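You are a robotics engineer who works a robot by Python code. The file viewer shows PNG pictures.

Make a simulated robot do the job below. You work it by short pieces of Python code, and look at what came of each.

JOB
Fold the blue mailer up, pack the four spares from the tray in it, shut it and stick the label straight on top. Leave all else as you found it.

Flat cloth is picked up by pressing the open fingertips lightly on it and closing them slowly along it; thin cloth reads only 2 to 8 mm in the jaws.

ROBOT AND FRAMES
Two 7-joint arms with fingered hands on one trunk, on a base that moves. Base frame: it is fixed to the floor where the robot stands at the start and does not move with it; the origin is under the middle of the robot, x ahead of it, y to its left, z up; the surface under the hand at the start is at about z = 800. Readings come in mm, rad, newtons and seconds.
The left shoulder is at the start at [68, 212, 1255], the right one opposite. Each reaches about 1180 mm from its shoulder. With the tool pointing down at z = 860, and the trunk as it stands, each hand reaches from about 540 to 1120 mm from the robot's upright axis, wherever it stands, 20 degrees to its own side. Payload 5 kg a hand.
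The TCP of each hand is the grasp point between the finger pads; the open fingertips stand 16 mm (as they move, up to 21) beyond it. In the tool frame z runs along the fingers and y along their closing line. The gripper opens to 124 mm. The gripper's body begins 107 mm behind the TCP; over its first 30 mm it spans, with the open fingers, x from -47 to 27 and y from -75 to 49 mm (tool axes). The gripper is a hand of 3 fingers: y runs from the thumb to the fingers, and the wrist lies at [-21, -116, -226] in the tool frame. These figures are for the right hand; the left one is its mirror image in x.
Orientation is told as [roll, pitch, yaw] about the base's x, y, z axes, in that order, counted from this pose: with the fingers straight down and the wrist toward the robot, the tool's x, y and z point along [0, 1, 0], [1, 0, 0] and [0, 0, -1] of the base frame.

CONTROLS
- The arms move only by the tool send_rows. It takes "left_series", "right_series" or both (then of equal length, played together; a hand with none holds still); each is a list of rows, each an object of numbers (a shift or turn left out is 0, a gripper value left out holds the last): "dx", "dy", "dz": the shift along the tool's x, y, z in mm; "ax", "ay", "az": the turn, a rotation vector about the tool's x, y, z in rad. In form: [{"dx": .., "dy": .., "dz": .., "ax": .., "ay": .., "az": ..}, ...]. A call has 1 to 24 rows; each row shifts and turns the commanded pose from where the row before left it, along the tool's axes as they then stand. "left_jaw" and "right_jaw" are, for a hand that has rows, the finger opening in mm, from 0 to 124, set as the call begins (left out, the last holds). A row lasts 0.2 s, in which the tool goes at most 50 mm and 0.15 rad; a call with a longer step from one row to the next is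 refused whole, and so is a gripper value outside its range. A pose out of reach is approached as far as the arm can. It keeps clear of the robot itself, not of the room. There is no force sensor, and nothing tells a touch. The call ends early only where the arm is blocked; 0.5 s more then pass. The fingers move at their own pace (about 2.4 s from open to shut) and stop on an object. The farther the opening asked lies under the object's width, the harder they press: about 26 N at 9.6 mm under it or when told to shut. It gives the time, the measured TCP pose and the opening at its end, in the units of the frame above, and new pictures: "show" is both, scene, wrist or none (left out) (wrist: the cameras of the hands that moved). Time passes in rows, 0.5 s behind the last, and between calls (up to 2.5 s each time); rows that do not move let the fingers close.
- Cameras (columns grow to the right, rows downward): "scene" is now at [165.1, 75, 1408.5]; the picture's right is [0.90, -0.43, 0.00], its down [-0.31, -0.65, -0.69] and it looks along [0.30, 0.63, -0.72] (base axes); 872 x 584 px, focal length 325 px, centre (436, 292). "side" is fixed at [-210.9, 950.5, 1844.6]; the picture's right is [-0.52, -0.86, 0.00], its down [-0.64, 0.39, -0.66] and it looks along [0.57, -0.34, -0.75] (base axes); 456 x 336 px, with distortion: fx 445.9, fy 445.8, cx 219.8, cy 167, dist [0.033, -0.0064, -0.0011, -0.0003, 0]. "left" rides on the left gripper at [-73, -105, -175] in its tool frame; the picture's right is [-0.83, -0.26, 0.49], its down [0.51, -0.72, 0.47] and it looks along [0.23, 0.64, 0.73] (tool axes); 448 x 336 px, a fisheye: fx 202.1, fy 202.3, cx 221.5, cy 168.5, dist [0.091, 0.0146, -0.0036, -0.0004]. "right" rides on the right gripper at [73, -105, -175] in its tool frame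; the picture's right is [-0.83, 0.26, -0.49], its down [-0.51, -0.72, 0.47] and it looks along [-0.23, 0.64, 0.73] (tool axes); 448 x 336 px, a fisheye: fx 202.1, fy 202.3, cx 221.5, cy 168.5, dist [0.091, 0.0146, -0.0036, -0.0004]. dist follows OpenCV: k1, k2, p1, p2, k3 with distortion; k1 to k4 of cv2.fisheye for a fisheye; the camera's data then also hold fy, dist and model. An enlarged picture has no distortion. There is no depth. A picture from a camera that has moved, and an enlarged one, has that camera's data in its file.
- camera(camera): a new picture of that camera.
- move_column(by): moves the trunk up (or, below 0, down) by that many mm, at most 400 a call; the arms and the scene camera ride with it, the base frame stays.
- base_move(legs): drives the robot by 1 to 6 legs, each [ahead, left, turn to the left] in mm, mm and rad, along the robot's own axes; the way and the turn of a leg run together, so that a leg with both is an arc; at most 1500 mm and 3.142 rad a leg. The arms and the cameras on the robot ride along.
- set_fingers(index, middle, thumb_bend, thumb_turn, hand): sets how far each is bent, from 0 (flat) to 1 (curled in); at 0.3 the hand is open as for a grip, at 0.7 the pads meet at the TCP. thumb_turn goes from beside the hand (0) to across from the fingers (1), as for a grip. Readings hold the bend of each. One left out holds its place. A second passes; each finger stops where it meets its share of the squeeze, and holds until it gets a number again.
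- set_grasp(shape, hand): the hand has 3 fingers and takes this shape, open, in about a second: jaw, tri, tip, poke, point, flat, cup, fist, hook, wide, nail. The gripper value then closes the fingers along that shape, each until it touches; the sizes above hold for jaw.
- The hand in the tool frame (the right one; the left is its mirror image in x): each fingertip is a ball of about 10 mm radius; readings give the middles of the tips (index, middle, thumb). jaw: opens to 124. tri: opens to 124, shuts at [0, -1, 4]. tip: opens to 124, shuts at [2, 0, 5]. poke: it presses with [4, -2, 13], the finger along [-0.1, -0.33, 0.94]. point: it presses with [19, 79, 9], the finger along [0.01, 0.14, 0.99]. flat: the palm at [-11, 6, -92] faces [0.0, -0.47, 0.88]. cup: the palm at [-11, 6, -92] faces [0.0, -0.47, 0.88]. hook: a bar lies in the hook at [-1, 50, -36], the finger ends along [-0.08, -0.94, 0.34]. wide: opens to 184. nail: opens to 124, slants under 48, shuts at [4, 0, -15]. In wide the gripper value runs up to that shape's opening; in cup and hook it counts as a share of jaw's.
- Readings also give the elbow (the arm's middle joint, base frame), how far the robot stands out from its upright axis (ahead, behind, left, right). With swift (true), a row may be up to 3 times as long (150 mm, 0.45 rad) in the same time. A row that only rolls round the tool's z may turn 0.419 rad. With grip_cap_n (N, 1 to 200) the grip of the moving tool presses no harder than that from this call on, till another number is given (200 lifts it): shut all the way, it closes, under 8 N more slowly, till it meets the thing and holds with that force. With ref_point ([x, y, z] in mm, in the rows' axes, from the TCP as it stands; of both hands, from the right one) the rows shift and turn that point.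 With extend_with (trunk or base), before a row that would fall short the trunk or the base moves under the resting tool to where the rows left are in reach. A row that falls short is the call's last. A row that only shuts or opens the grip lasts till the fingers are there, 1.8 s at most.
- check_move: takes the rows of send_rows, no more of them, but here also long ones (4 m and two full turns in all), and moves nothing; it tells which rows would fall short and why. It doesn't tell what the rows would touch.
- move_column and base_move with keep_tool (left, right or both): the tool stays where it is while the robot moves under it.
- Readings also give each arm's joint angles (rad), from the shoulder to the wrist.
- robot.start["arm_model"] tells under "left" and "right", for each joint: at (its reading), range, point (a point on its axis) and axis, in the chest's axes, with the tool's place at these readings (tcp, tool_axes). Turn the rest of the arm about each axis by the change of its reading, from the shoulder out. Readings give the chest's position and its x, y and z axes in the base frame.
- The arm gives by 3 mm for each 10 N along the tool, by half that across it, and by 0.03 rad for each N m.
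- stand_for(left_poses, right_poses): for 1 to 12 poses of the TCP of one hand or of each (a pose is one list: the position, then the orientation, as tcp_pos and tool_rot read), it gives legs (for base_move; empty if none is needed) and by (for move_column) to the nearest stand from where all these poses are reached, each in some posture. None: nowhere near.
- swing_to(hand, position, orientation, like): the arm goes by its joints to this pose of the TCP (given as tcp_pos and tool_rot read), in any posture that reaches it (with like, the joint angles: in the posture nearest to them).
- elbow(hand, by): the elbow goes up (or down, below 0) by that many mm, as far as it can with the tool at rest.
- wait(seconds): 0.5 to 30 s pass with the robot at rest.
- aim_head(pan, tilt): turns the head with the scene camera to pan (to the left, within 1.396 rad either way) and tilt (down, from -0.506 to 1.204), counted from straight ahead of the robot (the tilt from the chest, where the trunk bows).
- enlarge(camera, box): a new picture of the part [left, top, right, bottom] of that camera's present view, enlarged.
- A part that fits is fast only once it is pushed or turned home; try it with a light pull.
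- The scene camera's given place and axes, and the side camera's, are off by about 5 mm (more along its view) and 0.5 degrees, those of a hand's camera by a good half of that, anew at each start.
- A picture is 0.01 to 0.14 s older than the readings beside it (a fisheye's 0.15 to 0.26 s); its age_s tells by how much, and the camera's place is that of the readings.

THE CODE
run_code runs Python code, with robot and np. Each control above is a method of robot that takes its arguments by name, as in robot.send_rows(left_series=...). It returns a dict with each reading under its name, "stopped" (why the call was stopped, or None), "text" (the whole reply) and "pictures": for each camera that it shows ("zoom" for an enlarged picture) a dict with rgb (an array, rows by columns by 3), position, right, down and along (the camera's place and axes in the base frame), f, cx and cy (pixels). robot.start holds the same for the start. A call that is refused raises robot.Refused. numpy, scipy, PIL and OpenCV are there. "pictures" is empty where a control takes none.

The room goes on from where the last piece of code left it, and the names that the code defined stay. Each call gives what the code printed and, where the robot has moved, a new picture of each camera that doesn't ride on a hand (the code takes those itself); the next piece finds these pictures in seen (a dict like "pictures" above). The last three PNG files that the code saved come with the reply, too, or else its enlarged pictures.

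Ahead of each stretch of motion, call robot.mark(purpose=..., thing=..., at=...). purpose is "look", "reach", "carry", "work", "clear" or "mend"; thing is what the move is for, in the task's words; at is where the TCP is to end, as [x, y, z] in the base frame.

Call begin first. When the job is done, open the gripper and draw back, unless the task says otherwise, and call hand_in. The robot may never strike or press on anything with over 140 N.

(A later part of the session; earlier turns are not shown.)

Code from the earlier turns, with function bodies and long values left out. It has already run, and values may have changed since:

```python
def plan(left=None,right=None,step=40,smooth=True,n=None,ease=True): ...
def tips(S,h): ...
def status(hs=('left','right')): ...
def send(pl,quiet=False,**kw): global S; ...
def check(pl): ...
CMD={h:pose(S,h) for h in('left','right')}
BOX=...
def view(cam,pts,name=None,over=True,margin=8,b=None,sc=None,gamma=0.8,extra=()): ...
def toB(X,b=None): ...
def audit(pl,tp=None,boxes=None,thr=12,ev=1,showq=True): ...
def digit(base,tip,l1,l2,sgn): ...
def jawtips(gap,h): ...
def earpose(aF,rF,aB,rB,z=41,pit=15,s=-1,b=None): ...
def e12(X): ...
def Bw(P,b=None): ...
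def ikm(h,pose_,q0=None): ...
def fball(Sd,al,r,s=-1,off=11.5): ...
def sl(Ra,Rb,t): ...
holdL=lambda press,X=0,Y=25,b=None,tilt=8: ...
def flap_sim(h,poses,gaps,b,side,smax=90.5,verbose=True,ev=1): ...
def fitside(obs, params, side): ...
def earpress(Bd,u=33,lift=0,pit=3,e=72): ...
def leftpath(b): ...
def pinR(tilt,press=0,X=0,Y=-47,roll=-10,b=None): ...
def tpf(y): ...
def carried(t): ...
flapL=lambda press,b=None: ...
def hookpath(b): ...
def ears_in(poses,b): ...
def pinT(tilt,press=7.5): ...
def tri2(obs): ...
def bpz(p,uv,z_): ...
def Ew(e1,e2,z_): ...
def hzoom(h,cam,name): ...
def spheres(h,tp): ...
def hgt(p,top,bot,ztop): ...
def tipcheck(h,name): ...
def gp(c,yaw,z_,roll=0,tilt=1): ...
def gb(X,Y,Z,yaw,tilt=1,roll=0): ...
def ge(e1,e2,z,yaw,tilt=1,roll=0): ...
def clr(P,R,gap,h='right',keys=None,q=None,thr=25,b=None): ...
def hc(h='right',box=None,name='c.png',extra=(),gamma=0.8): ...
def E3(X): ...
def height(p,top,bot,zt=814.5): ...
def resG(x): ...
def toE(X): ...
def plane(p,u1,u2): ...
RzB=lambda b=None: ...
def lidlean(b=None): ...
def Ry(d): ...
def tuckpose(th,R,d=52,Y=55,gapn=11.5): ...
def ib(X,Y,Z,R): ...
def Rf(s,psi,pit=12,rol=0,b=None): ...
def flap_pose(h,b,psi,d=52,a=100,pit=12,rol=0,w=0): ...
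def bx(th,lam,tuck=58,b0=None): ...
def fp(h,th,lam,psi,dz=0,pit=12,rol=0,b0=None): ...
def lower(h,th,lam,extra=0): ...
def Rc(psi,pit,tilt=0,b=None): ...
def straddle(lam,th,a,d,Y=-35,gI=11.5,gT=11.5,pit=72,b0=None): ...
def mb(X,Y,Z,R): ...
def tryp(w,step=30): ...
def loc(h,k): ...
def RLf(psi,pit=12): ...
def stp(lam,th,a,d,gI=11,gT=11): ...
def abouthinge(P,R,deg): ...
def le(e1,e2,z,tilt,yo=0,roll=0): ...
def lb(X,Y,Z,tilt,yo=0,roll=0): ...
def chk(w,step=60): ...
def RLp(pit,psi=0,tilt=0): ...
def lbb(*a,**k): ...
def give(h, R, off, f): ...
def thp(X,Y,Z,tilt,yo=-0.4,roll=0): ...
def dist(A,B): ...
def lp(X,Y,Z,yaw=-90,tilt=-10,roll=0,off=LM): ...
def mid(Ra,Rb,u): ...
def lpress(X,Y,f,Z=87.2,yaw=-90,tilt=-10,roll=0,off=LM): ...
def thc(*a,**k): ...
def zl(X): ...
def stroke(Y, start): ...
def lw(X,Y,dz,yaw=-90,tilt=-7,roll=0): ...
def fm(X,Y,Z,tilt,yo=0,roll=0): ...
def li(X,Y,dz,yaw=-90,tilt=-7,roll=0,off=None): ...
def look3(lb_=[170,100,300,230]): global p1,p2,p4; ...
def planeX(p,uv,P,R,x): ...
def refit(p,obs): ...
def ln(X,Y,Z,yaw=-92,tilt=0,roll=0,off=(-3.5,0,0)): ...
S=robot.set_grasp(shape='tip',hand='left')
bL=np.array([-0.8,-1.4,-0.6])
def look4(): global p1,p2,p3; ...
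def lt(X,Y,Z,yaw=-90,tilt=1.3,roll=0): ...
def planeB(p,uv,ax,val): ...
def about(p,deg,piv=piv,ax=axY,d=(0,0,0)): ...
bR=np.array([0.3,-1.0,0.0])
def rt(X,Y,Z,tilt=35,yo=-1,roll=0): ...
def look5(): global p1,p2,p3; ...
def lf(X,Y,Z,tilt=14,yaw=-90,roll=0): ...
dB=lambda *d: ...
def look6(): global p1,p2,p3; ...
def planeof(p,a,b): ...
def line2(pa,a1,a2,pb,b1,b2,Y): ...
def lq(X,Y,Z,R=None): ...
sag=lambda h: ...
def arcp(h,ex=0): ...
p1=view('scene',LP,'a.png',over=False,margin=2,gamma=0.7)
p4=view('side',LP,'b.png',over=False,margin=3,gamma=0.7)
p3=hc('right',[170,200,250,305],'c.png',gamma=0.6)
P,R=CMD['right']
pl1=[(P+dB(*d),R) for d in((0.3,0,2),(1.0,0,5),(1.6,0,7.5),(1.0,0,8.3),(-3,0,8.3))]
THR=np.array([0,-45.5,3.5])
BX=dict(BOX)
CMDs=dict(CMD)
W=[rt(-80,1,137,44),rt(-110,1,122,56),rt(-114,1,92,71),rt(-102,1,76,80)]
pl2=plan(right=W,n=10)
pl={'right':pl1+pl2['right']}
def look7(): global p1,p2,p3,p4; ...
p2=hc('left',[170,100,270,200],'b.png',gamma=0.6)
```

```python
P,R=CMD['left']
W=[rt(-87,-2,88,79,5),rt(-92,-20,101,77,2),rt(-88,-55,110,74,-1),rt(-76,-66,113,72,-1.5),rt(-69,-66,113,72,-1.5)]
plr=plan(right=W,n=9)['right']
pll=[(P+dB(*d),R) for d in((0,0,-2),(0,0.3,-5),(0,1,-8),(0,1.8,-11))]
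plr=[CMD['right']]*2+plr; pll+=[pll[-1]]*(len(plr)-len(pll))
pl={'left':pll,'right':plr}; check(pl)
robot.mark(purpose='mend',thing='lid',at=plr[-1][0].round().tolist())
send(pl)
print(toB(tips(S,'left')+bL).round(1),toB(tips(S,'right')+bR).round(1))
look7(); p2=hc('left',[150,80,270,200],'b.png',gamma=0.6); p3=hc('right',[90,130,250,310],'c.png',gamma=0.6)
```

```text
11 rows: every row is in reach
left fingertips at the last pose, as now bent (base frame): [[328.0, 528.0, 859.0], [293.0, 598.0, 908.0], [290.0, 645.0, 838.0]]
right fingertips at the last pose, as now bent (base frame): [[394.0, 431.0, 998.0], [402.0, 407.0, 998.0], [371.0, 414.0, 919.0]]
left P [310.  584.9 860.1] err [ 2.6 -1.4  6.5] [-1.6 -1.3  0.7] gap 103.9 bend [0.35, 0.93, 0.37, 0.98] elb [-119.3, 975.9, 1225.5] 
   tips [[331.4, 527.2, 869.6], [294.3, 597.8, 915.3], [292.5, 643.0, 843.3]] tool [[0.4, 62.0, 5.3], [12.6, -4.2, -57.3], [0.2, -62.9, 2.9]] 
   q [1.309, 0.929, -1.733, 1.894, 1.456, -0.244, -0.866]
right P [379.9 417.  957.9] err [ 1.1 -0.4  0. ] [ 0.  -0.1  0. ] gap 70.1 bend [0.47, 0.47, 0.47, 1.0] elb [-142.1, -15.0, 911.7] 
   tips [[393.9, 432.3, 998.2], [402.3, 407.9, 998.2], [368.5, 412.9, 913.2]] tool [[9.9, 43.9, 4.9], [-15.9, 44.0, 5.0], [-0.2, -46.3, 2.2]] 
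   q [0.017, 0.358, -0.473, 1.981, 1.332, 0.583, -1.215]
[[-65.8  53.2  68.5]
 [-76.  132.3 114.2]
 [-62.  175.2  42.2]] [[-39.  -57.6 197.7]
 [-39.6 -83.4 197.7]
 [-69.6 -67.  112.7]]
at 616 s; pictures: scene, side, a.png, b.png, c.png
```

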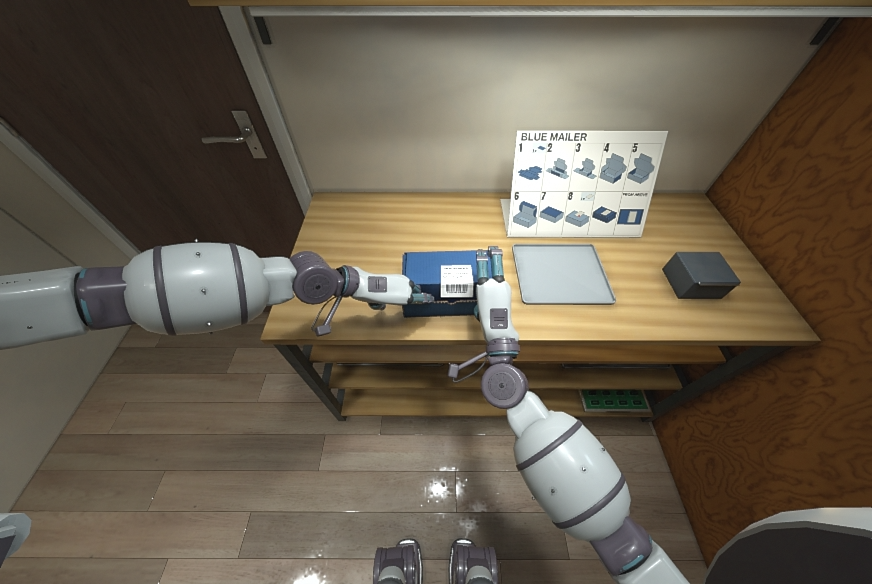

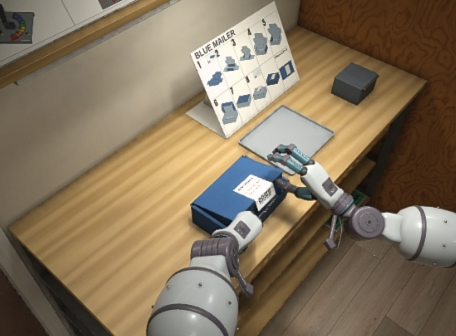

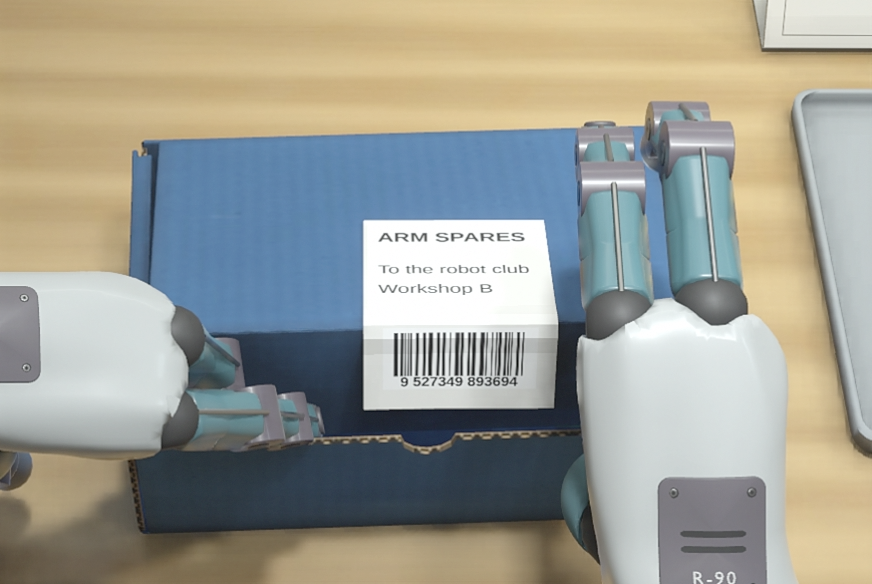

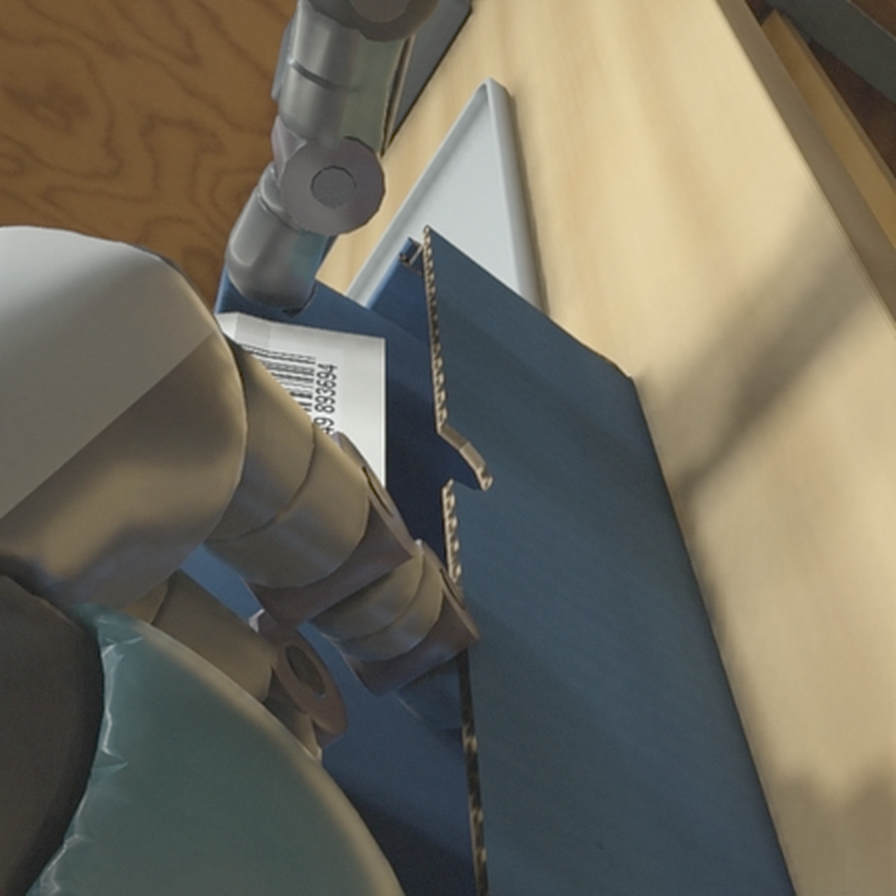

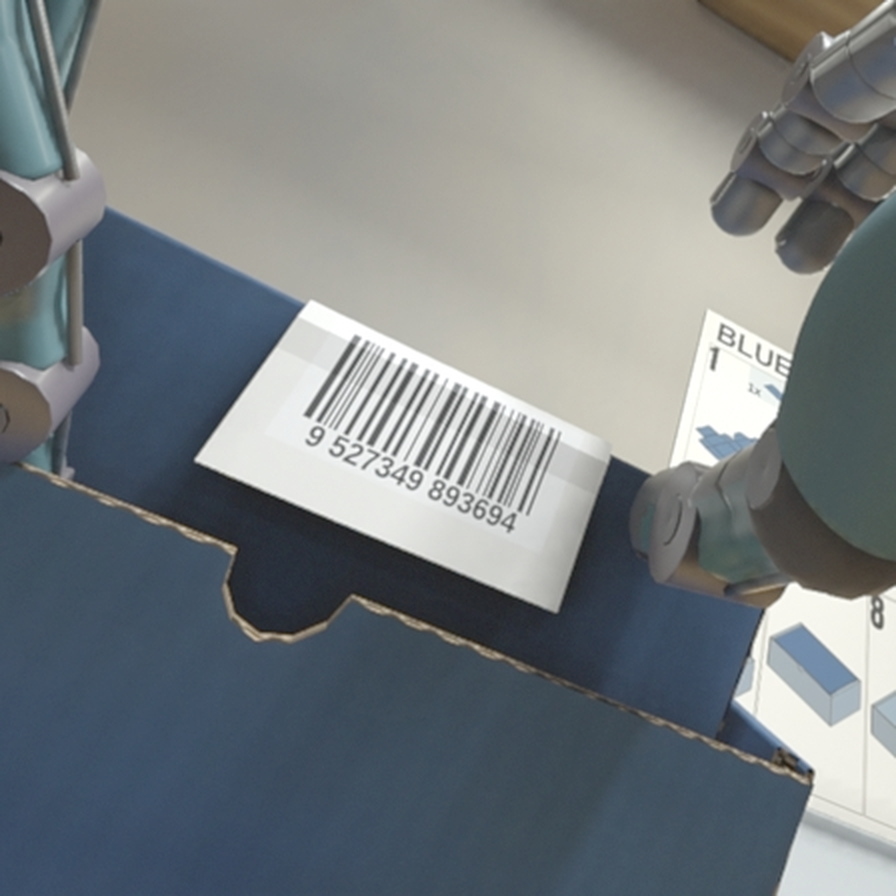

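```python
for nm,a,b in(('endR',(385,338),(558,612)),('foldR',(238,313),(612,444)),('notchR',(440,430),(352,598)),('notchL',(447,484),(236,550)),('notchbot',(489,486),(262,638)),('wallFR',(427,229),(812,782))):
    X,e=tri2([(p2,a),(p3,b)]); print(nm,toB(X).round(1),round(e,1))
print('ball',planeB(p2,(270,265),1,-67).round(1),toB(tips(S,'right')[2]).round(1))
print('endL',planeB(p3,(195,461),1,28).round(1),'foldL',planeB(p3,(310,299),1,27.5).round(1))
```

```text
endR [-76.4 -45.1  85.3] 1.3
foldR [-65.2 -43.4 117.7] 0.6
notchR [-80.8  -6.4  75.1] 1.4
notchL [-81.4  15.5  75.2] 1.2
notchbot [-79.9   3.9  63.8] 0.9
wallFR [ -81.7 -111.8   75.2] 1.0
ball [-69.  -67.  112.8] [-69.5 -65.9 112.7]
endL [-103.5   28.    87.2] foldL [-98.7  27.5 115.7]
at 616 s; pictures: none, as the robot has not moved
```

```python
plr=[rt(x,-66,z,72,-1.5) for x,z in((-66.5,113),(-64,113),(-63,115),(-61.8,118.5),(-60.5,122),(-59.6,124.5),(-59.2,125.5))]
robot.mark(purpose='mend',thing='lid',at=plr[-1][0].round().tolist())
send({'right':plr}); status(('left',))
print(toB(tips(S,'left')+bL).round(1),toB(tips(S,'right')+bR).round(1))
look7(); p2=hc('left',[150,80,270,200],'b.png',gamma=0.6); p3=hc('right',[90,130,250,310],'c.png',gamma=0.6)
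```

```text
right P [387.5 419.5 970.7] err [-0.5 -1.4  0.3] [-0.2  0.3  0.1] gap 70.0 bend [0.47, 0.47, 0.47, 1.0] elb [-140.6, -8.4, 906.5] 
   tips [[401.8, 434.9, 1010.8], [410.3, 410.5, 1010.9], [378.4, 416.0, 927.1]] tool [[9.9, 43.9, 4.9], [-15.9, 44.0, 5.0], [-0.3, -44.5, 4.5]] 
   q [0.024, 0.332, -0.447, 1.998, 1.381, 0.539, -1.276]
left P [311.  585.5 859.4] err [ 3.6 -0.8  5.8] [-1.6 -0.8  0.8] gap 103.2 bend [0.36, 0.93, 0.37, 0.98] elb [-117.7, 971.2, 1225.2] 
   tips [[332.6, 527.9, 868.7], [297.3, 598.2, 913.6], [293.1, 643.5, 842.8]] tool [[0.4, 62.0, 5.3], [13.4, -3.8, -55.6], [0.2, -62.9, 2.9]] 
   q [1.312, 0.925, -1.733, 1.887, 1.468, -0.253, -0.866]
[[-64.4  53.3  67.6]
 [-73.1 131.5 112.5]
 [-61.2 175.5  41.7]] [[-30.7 -57.9 210.3]
 [-31.2 -83.7 210.4]
 [-59.2 -67.5 126.6]]
at 618 s; pictures: scene, side, a.png, b.png, c.png
```

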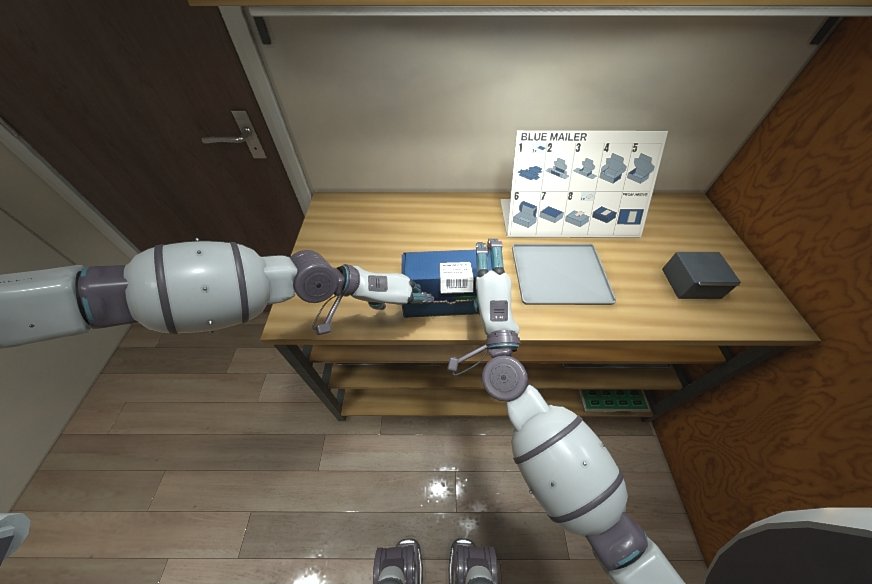

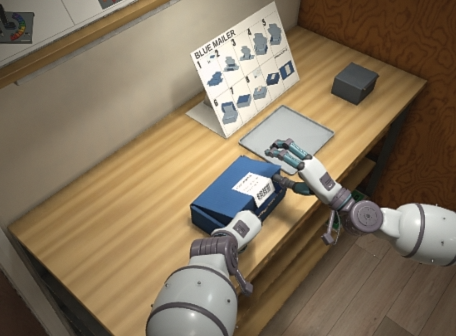

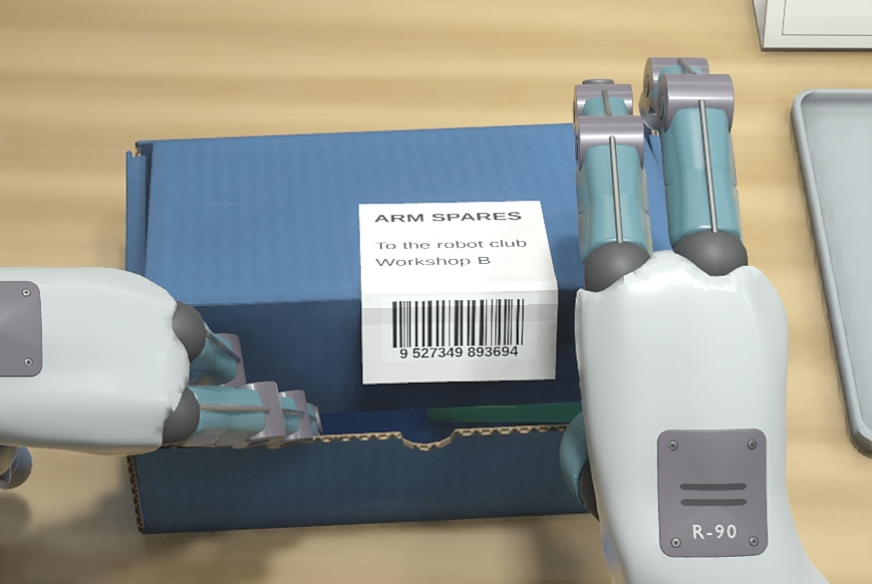

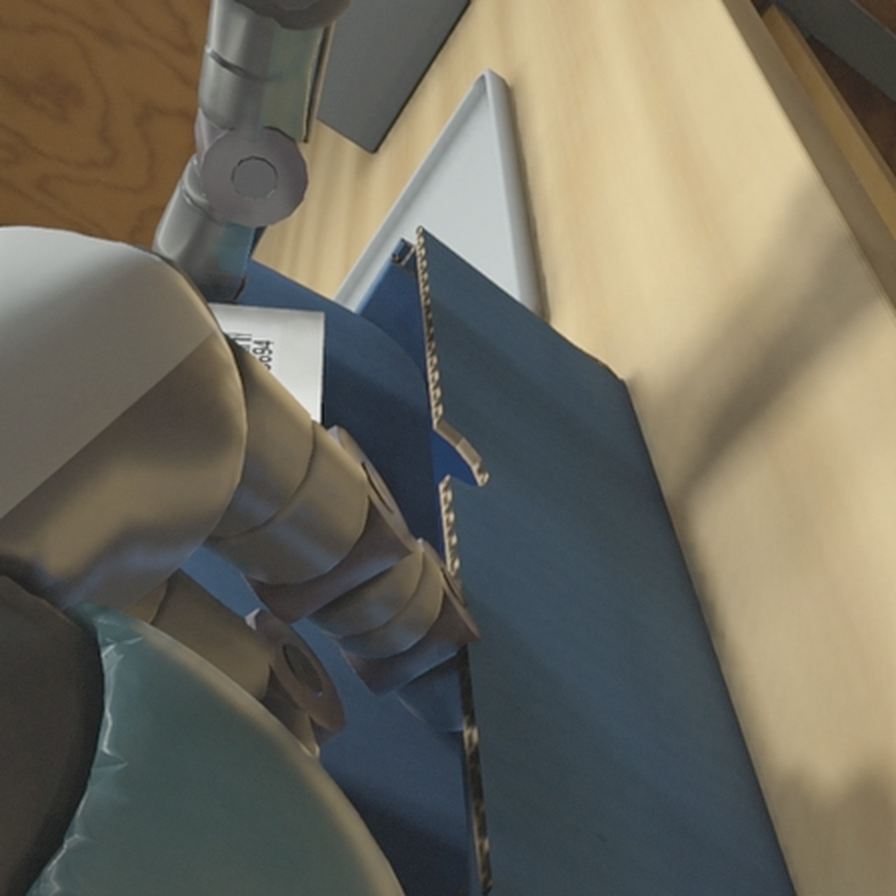

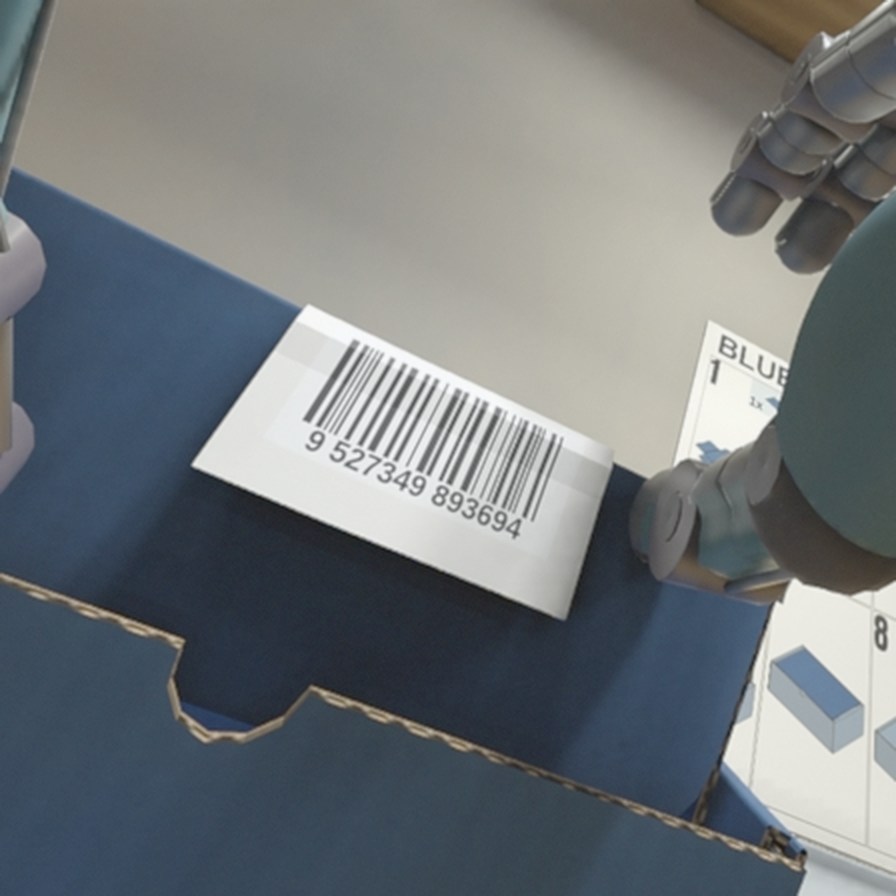

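```python
for nm,a,b in(('endR',(324,311),(567,619)),('notchR',(436,425),(314,688)),('notchL',(444,482),(184,640)),('wallFR',(420,229),(806,858))):
    X,e=tri2([(p2,a),(p3,b)]); print(nm,toB(X).round(1),round(e,1))
for nm,a,b in(('endR',(555,378),(567,619)),('endL',(363,383),(192,465)),('foldL',(361,298),(307,305)),('foldR',(557,290),(614,450))):
    X,e=tri2([(p1,a),(p3,b)]); print('s',nm,toB(X).round(1),round(e,1))
W=[rt(-72,-66,125,73,-1.5),rt(-92,-58,112,77,-1.5),rt(-98,-32,92,82,-1.5),rt(-90,-10,87.5,84,-1.5),rt(-78,-8,87.5,84,-1.5)]
pl=plan(right=W,n=10); check(pl)
BX=dict(BOX); BX.update(lid=62,z=799.6,B=85,tuck=108,yaw=BOX['yaw']+0.7)
audit(pl,boxes=[BX]*10,thr=4)
```

```text
endR [-71.2 -47.3  98.3] 0.9
notchR [-78.1  -8.2  74.9] 0.9
notchL [-78.6  14.4  74.8] 0.6
wallFR [ -77.3 -114.4   75.4] 0.1
s endR [-68.7 -48.6  97. ] 0.4
s endL [-67.6  28.7  96.1] 0.9
s foldL [-51.1  28.8 129.7] 0.7
s foldR [-51.  -48.  130.9] 0.6
10 rows: every row is in reach
right fingertips at the last pose, as now bent (base frame): [[348.0, 477.0, 977.0], [356.0, 453.0, 977.0], [341.0, 465.0, 889.0]]
0 l F -8 index; l tuck -2 middle; r tuck 1 thumb
1 l F -8 index; l tuck -2 middle
2 l F -8 index; l tuck -2 middle
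3 l F -8 index; l tuck -2 middle
4 l F -8 index; l tuck -2 middle
5 l F -8 index; l tuck -2 middle
6 l F -8 index; l tuck -2 middle
7 l F -8 index; l tuck -2 middle
8 l F -8 index; l tuck -2 middle; r F 2 thumb
9 l F -8 index; l tuck -2 middle; r F 2 thumb
right q end [ 0.1   0.34 -0.67  1.78  0.98  0.89 -0.94] min margin 0.51 j 4 elb [-115.    2.  907.]
at 618 s; pictures: scene, side
```

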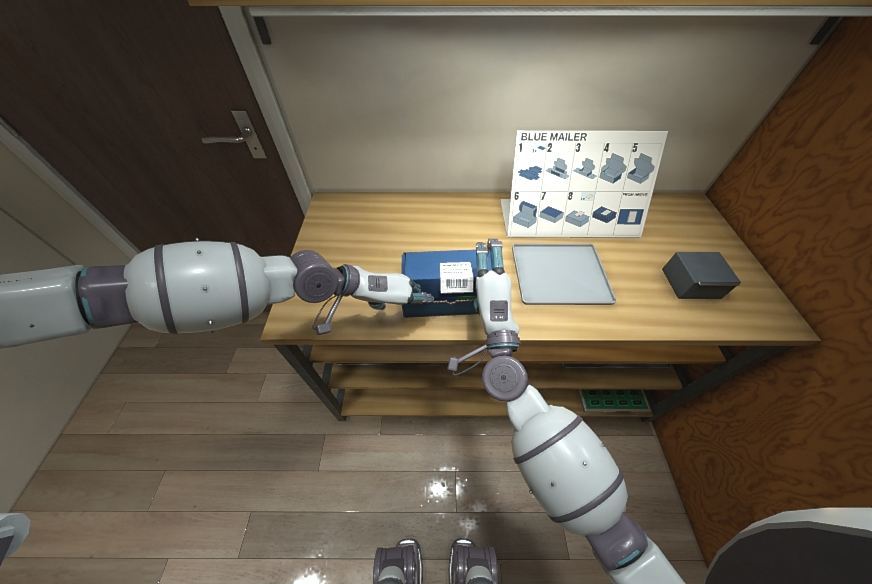

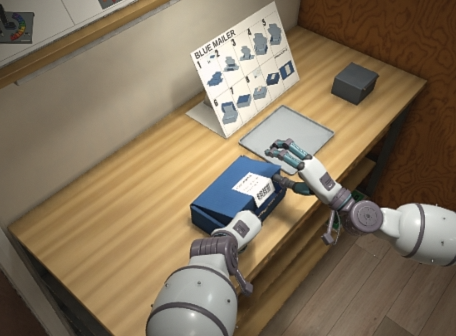

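```python
J=planeB(p2,(254,177),1,-67+12.5); Bc=toB(tips(S,'right')[2]); print(J.round(1),Bc.round(1),np.degrees(np.arctan2(Bc[0]-J[0],J[2]-Bc[2])))
X,e=tri2([(p2,(254,177)),(p3,(675,520))]); J=toB(X); print(J.round(1),e,np.degrees(np.arctan2(Bc[0]-J[0],J[2]-Bc[2])),np.linalg.norm((Bc-J)[[0,2]]))
```

```text
[-86.7 -54.5 125.5] [-59.1 -66.4 126.6] 92.21749154317992
[-86.7 -54.  124.3] 1.259647032172132 94.71470467975374 27.652099400073332
at 618 s; pictures: none, as the robot has not moved
```

```python
W=[rt(-72,-66,125,72,-1.5),rt(-92,-55,111,71.5,-1.5),rt(-98,-26,93,71,-1.5),rt(-92,1,85.5,70,-1.5),rt(-80,3.5,85,70,-1.5),rt(-65,3.5,85,70,-1.5)]
pl=plan(right=W,n=12)
robot.mark(purpose='mend',thing='label',at=W[-1][0].round().tolist())
send(pl); status(('left',))
print(toB(tips(S,'left')+bL).round(1),toB(tips(S,'right')+bR).round(1))
look7(); p2=hc('left',[170,100,270,200],'b.png',gamma=0.6)
```

```text
right P [360.9 484.5 930.2] err [ 1.  -0.   0.7] [-0.1  0.  -0.3] gap 70.3 bend [0.47, 0.47, 0.47, 1.0] elb [-152.8, 42.6, 895.9] 
   tips [[376.4, 500.2, 969.8], [384.7, 475.8, 969.8], [349.3, 481.4, 885.3]] tool [[9.9, 43.9, 4.9], [-15.9, 44.0, 5.0], [0.8, -46.3, 4.1]] 
   q [0.042, 0.232, -0.539, 1.897, 1.29, 0.593, -1.276]
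left P [309.1 585.  858.6] err [ 1.7 -1.3  5. ] [-1.5 -0.7  0.8] gap 104.3 bend [0.35, 0.93, 0.37, 0.98] elb [-117.7, 971.2, 1225.2] 
   tips [[330.7, 527.3, 867.8], [294.9, 597.1, 914.1], [291.3, 643.1, 842.1]] tool [[0.4, 62.0, 5.3], [13.2, -3.2, -57.0], [0.2, -62.9, 2.9]] 
   q [1.312, 0.925, -1.735, 1.888, 1.471, -0.253, -0.873]
[[-66.4  53.5  66.7]
 [-75.7 131.3 113. ]
 [-63.1 175.7  41. ]] [[-31.8  12.1 169.3]
 [-32.5 -13.7 169.3]
 [-63.8   4.   84.8]]
at 621 s; pictures: scene, side, a.png, c.png, b.png
```

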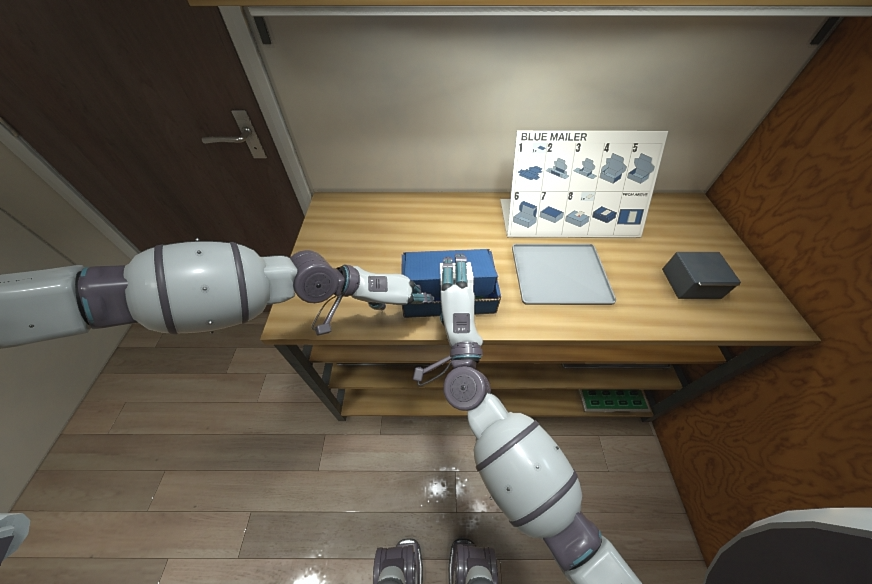

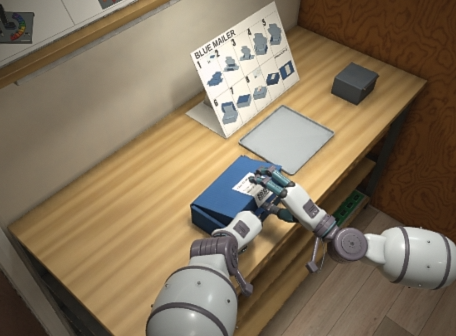

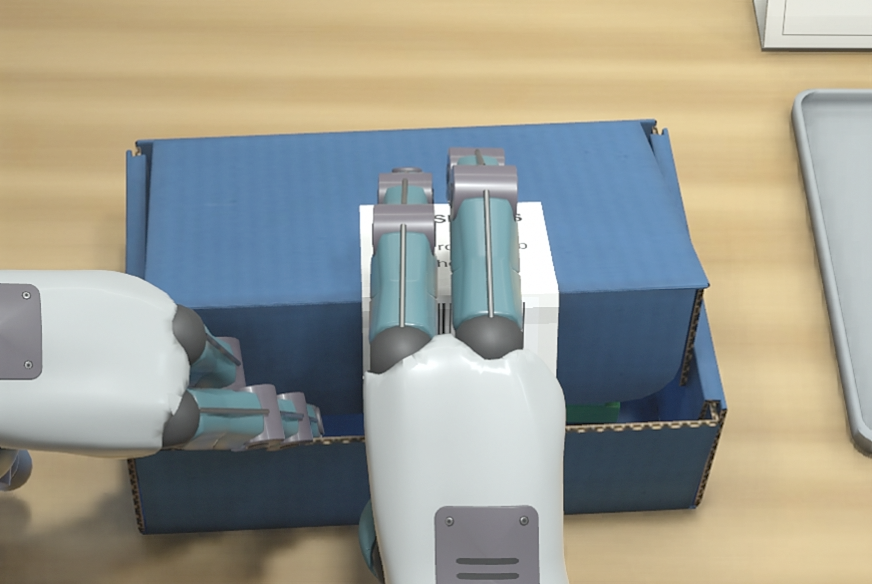

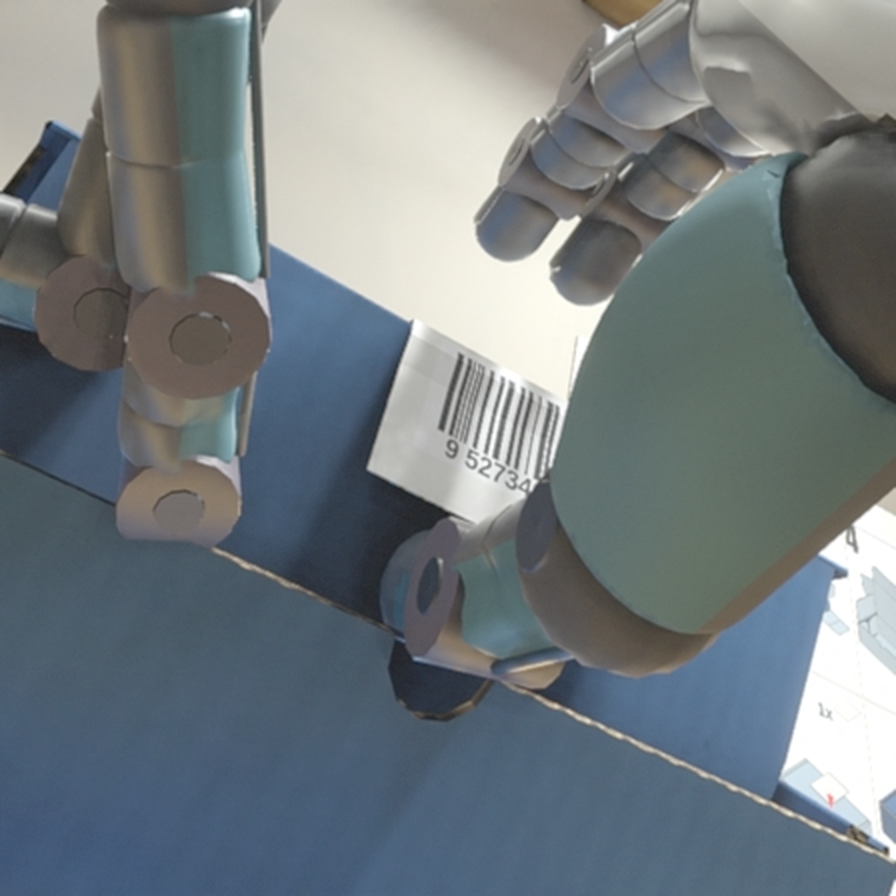

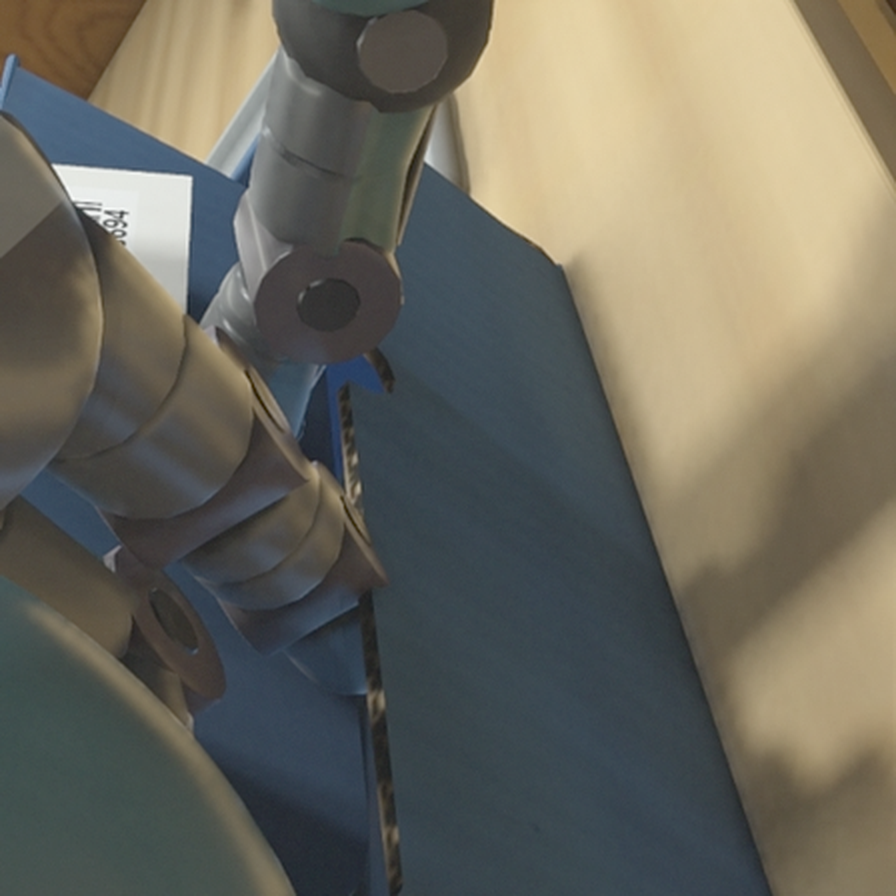

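```python
W=[rt(x,y,z,70,-1.5) for x,y,z in((-65.5,3.5,88),(-69,3.5,91.5),(-73,3.5,96),(-76.5,3,101.5),(-78.5,2.5,107))]
pl=plan(right=W,n=7)
robot.mark(purpose='mend',thing='label',at=W[-1][0].round().tolist())
send(pl)
print(toB(tips(S,'right')+bR).round(1))
look7()
```

```text
right P [348.9 478.1 951.8] err [ 1.3 -0.8  0.3] [-0.1  0.1 -0.2] gap 70.5 bend [0.47, 0.47, 0.47, 1.0] elb [-166.5, 35.8, 896.5] 
   tips [[364.4, 493.8, 991.3], [372.8, 469.4, 991.4], [337.2, 474.9, 906.9]] tool [[9.9, 43.9, 4.9], [-15.9, 44.0, 5.0], [0.8, -46.3, 4.1]] 
   q [0.01, 0.227, -0.524, 1.965, 1.337, 0.567, -1.351]
[[-45.2  10.3 190.8]
 [-45.9 -15.4 190.9]
 [-77.3   2.1 106.4]]
at 622 s; pictures: scene, side, a.png, b.png, c.png
```

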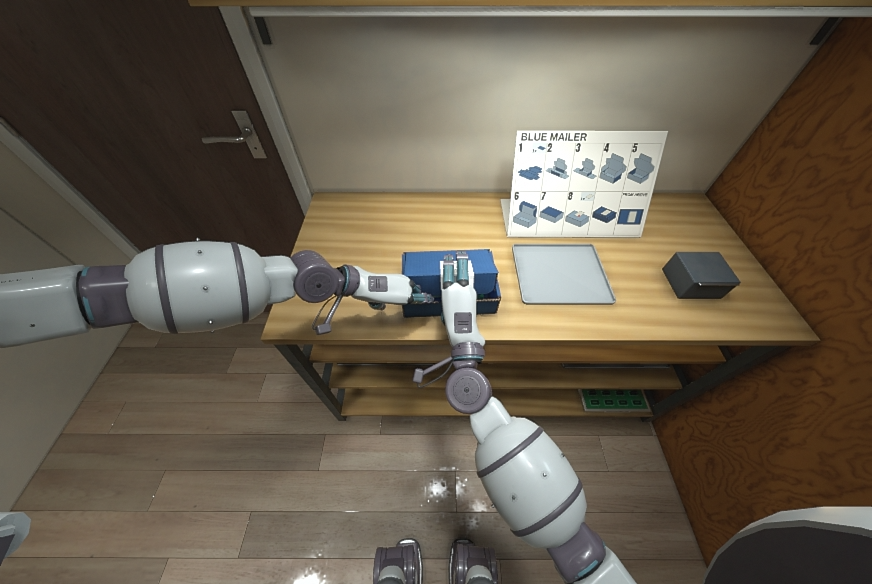

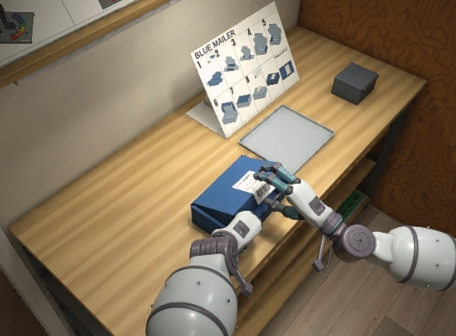

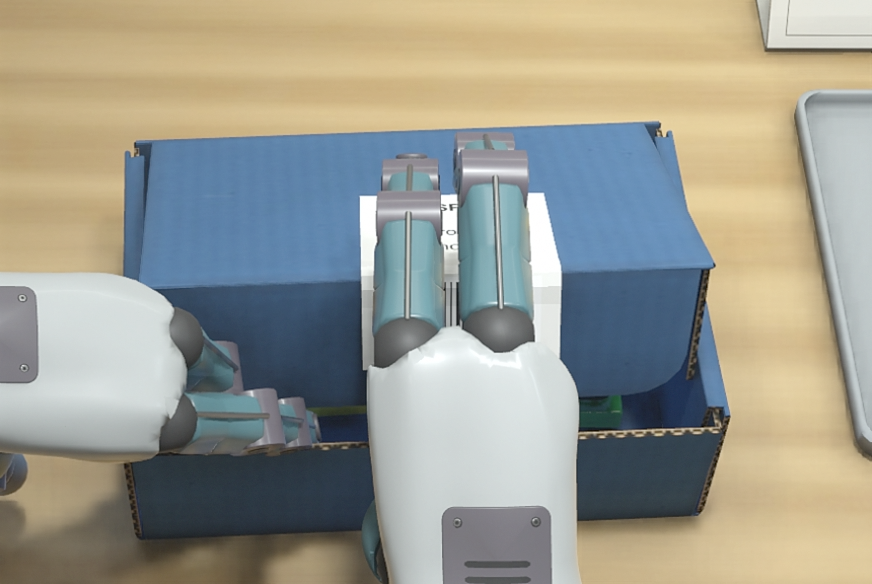

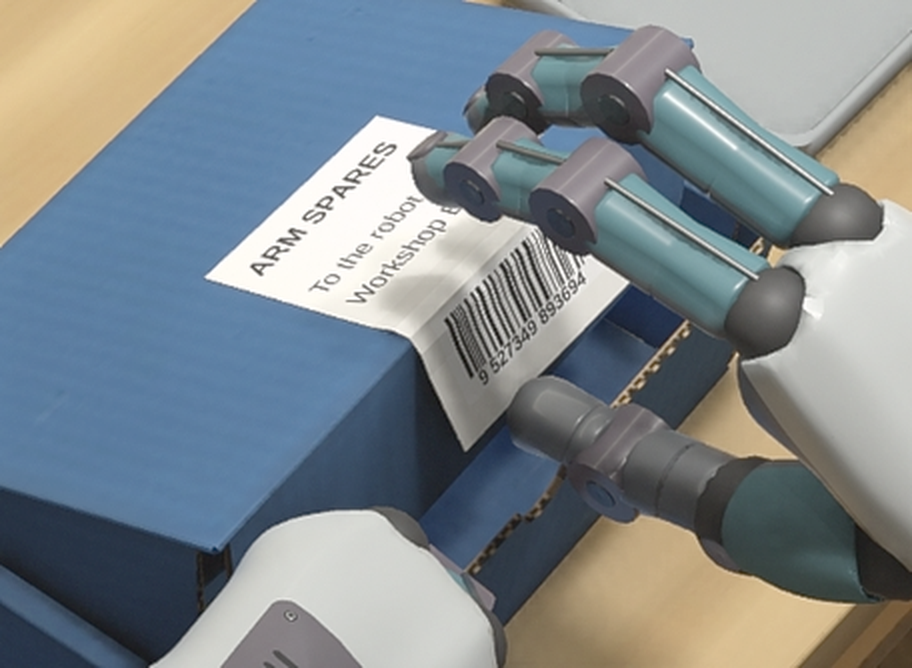

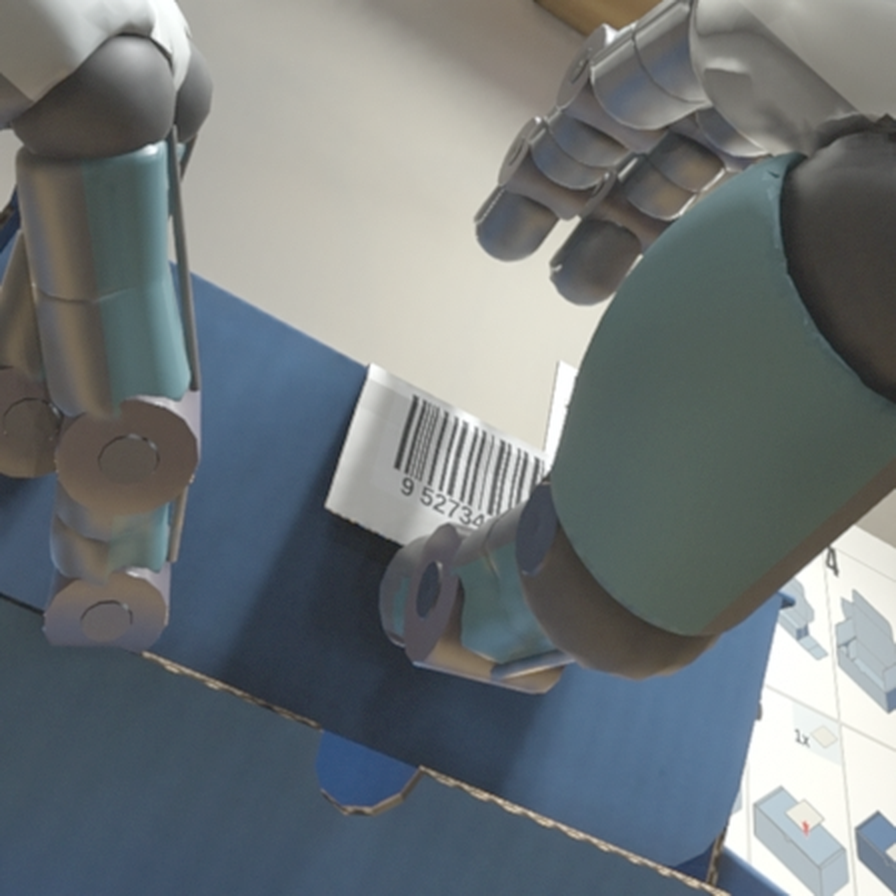

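```python
p2=hc('left',[150,80,270,200],'b.png',gamma=0.6)
for nm,ob in(('farL',[(p1,(360,196)),(p4,(204,277))]),('foldL',[(p1,(361,279)),(p4,(412,343)),(p3,(370,365))]),('foldL sr',[(p1,(361,279)),(p3,(370,365))]),('endL',[(p1,(363,370)),(p4,(465,451)),(p3,(326,507))]),('endL sr',[(p1,(363,370)),(p3,(326,507))]),('endL side/r',[(p4,(465,451)),(p3,(326,507))]),('lidFR',[(p1,(715,265)),(p3,(795,602))]),('notchL',[(p4,(516,515)),(p3,(322,728))])):
    X,e=tri2(ob); print(nm,toB(X).round(1),round(e,1))
print(toB(tips(S,'left')+bL).round(1))
p5=view('side',[Bw([x,y,z]) for x in(-100,-20) for y in(10,45) for z in(85,145)],'a.png',over=False,margin=2,gamma=0.7)
```

```text
farL [ 20.1  24.7 111.1] 0.1
foldL [-49.5  28.5 140.2] 1.6
foldL sr [-48.1  28.8 139.5] 0.8
endL [-68.9  28.2 108.4] 1.8
endL sr [-67.6  28.7 107.5] 0.8
endL side/r [-69.2  28.4 108.4] 1.7
lidFR [ -45.9 -109.1  138.2] 0.0
notchL [-79.4  14.   73.6] 1.0
[[-68.4  54.2  65.9]
 [-75.8 131.6 112.8]
 [-63.  176.2  40.8]]
at 622 s; pictures: b.png, a.png
```

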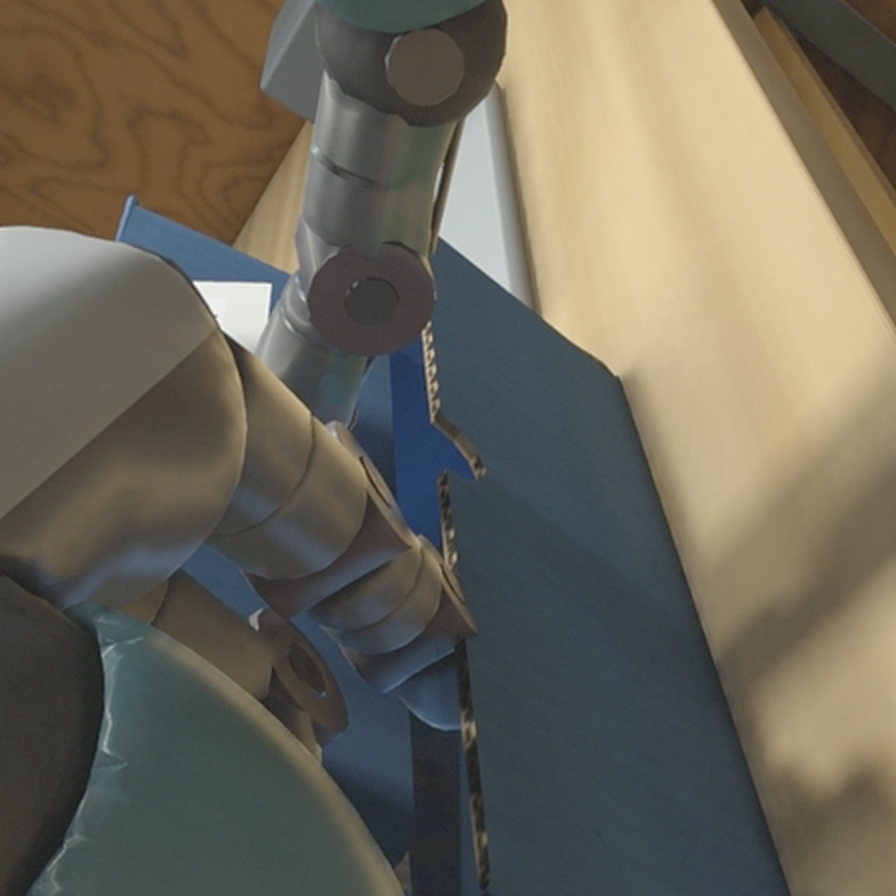

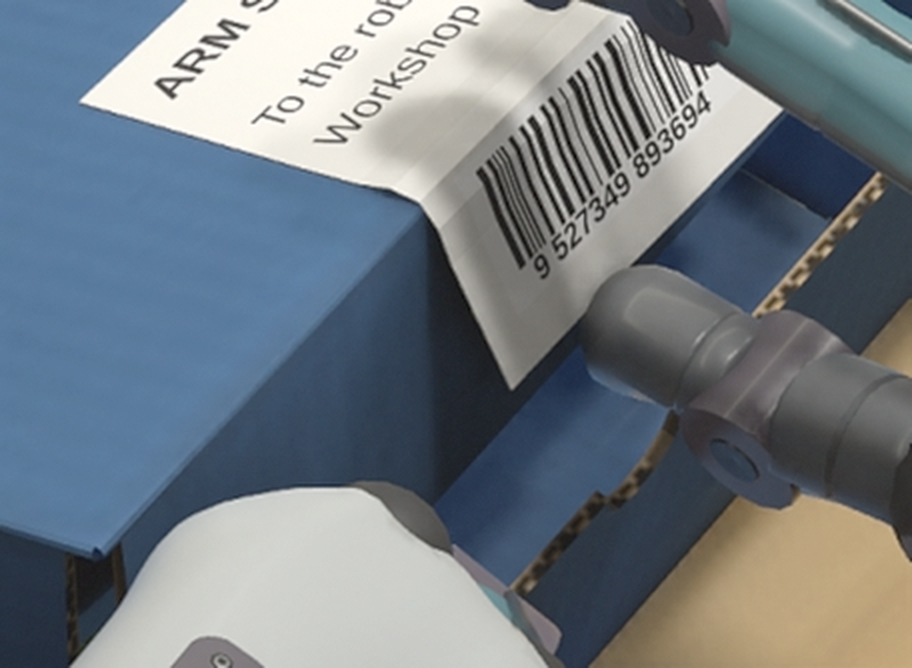

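```python
W=[rt(x,-3,z,t,-1.5) for x,z,t in((-79.5,100,74),(-75,95,79),(-68,94.5,82),(-63,96.5,83),(-63.5,101,84),(-66,106,85),(-70,112,85))]
W[0]=rt(-79.5,0,100,74,-1.5)
pl=plan(right=W,n=12); check(pl)
robot.mark(purpose='mend',thing='label',at=W[-1][0].round().tolist())
send(pl)
print(toB(tips(S,'right')+bR).round(1))
look7()
```

```text
12 rows: every row is in reach
right fingertips at the last pose, as now bent (base frame): [[352.0, 484.0, 1002.0], [360.0, 460.0, 1002.0], [347.0, 472.0, 912.0]]
right P [346.5 471.4 957.3] err [ 0.2 -1.5 -0.8] [-0.2  0.2 -0.3] gap 69.9 bend [0.47, 0.47, 0.47, 1.0] elb [-109.6, 5.8, 903.0] 
   tips [[351.7, 483.7, 1000.6], [360.0, 459.2, 1000.7], [346.2, 472.0, 910.8]] tool [[9.9, 43.9, 4.9], [-15.9, 44.0, 5.0], [0.8, -46.3, 4.1]] 
   q [0.11, 0.337, -0.663, 1.819, 1.004, 0.866, -0.983]
[[-60.7   5.2 200.1]
 [-61.4 -20.6 200.2]
 [-69.9  -3.7 110.3]]
at 625 s; pictures: scene, side, a.png, b.png, c.png
```

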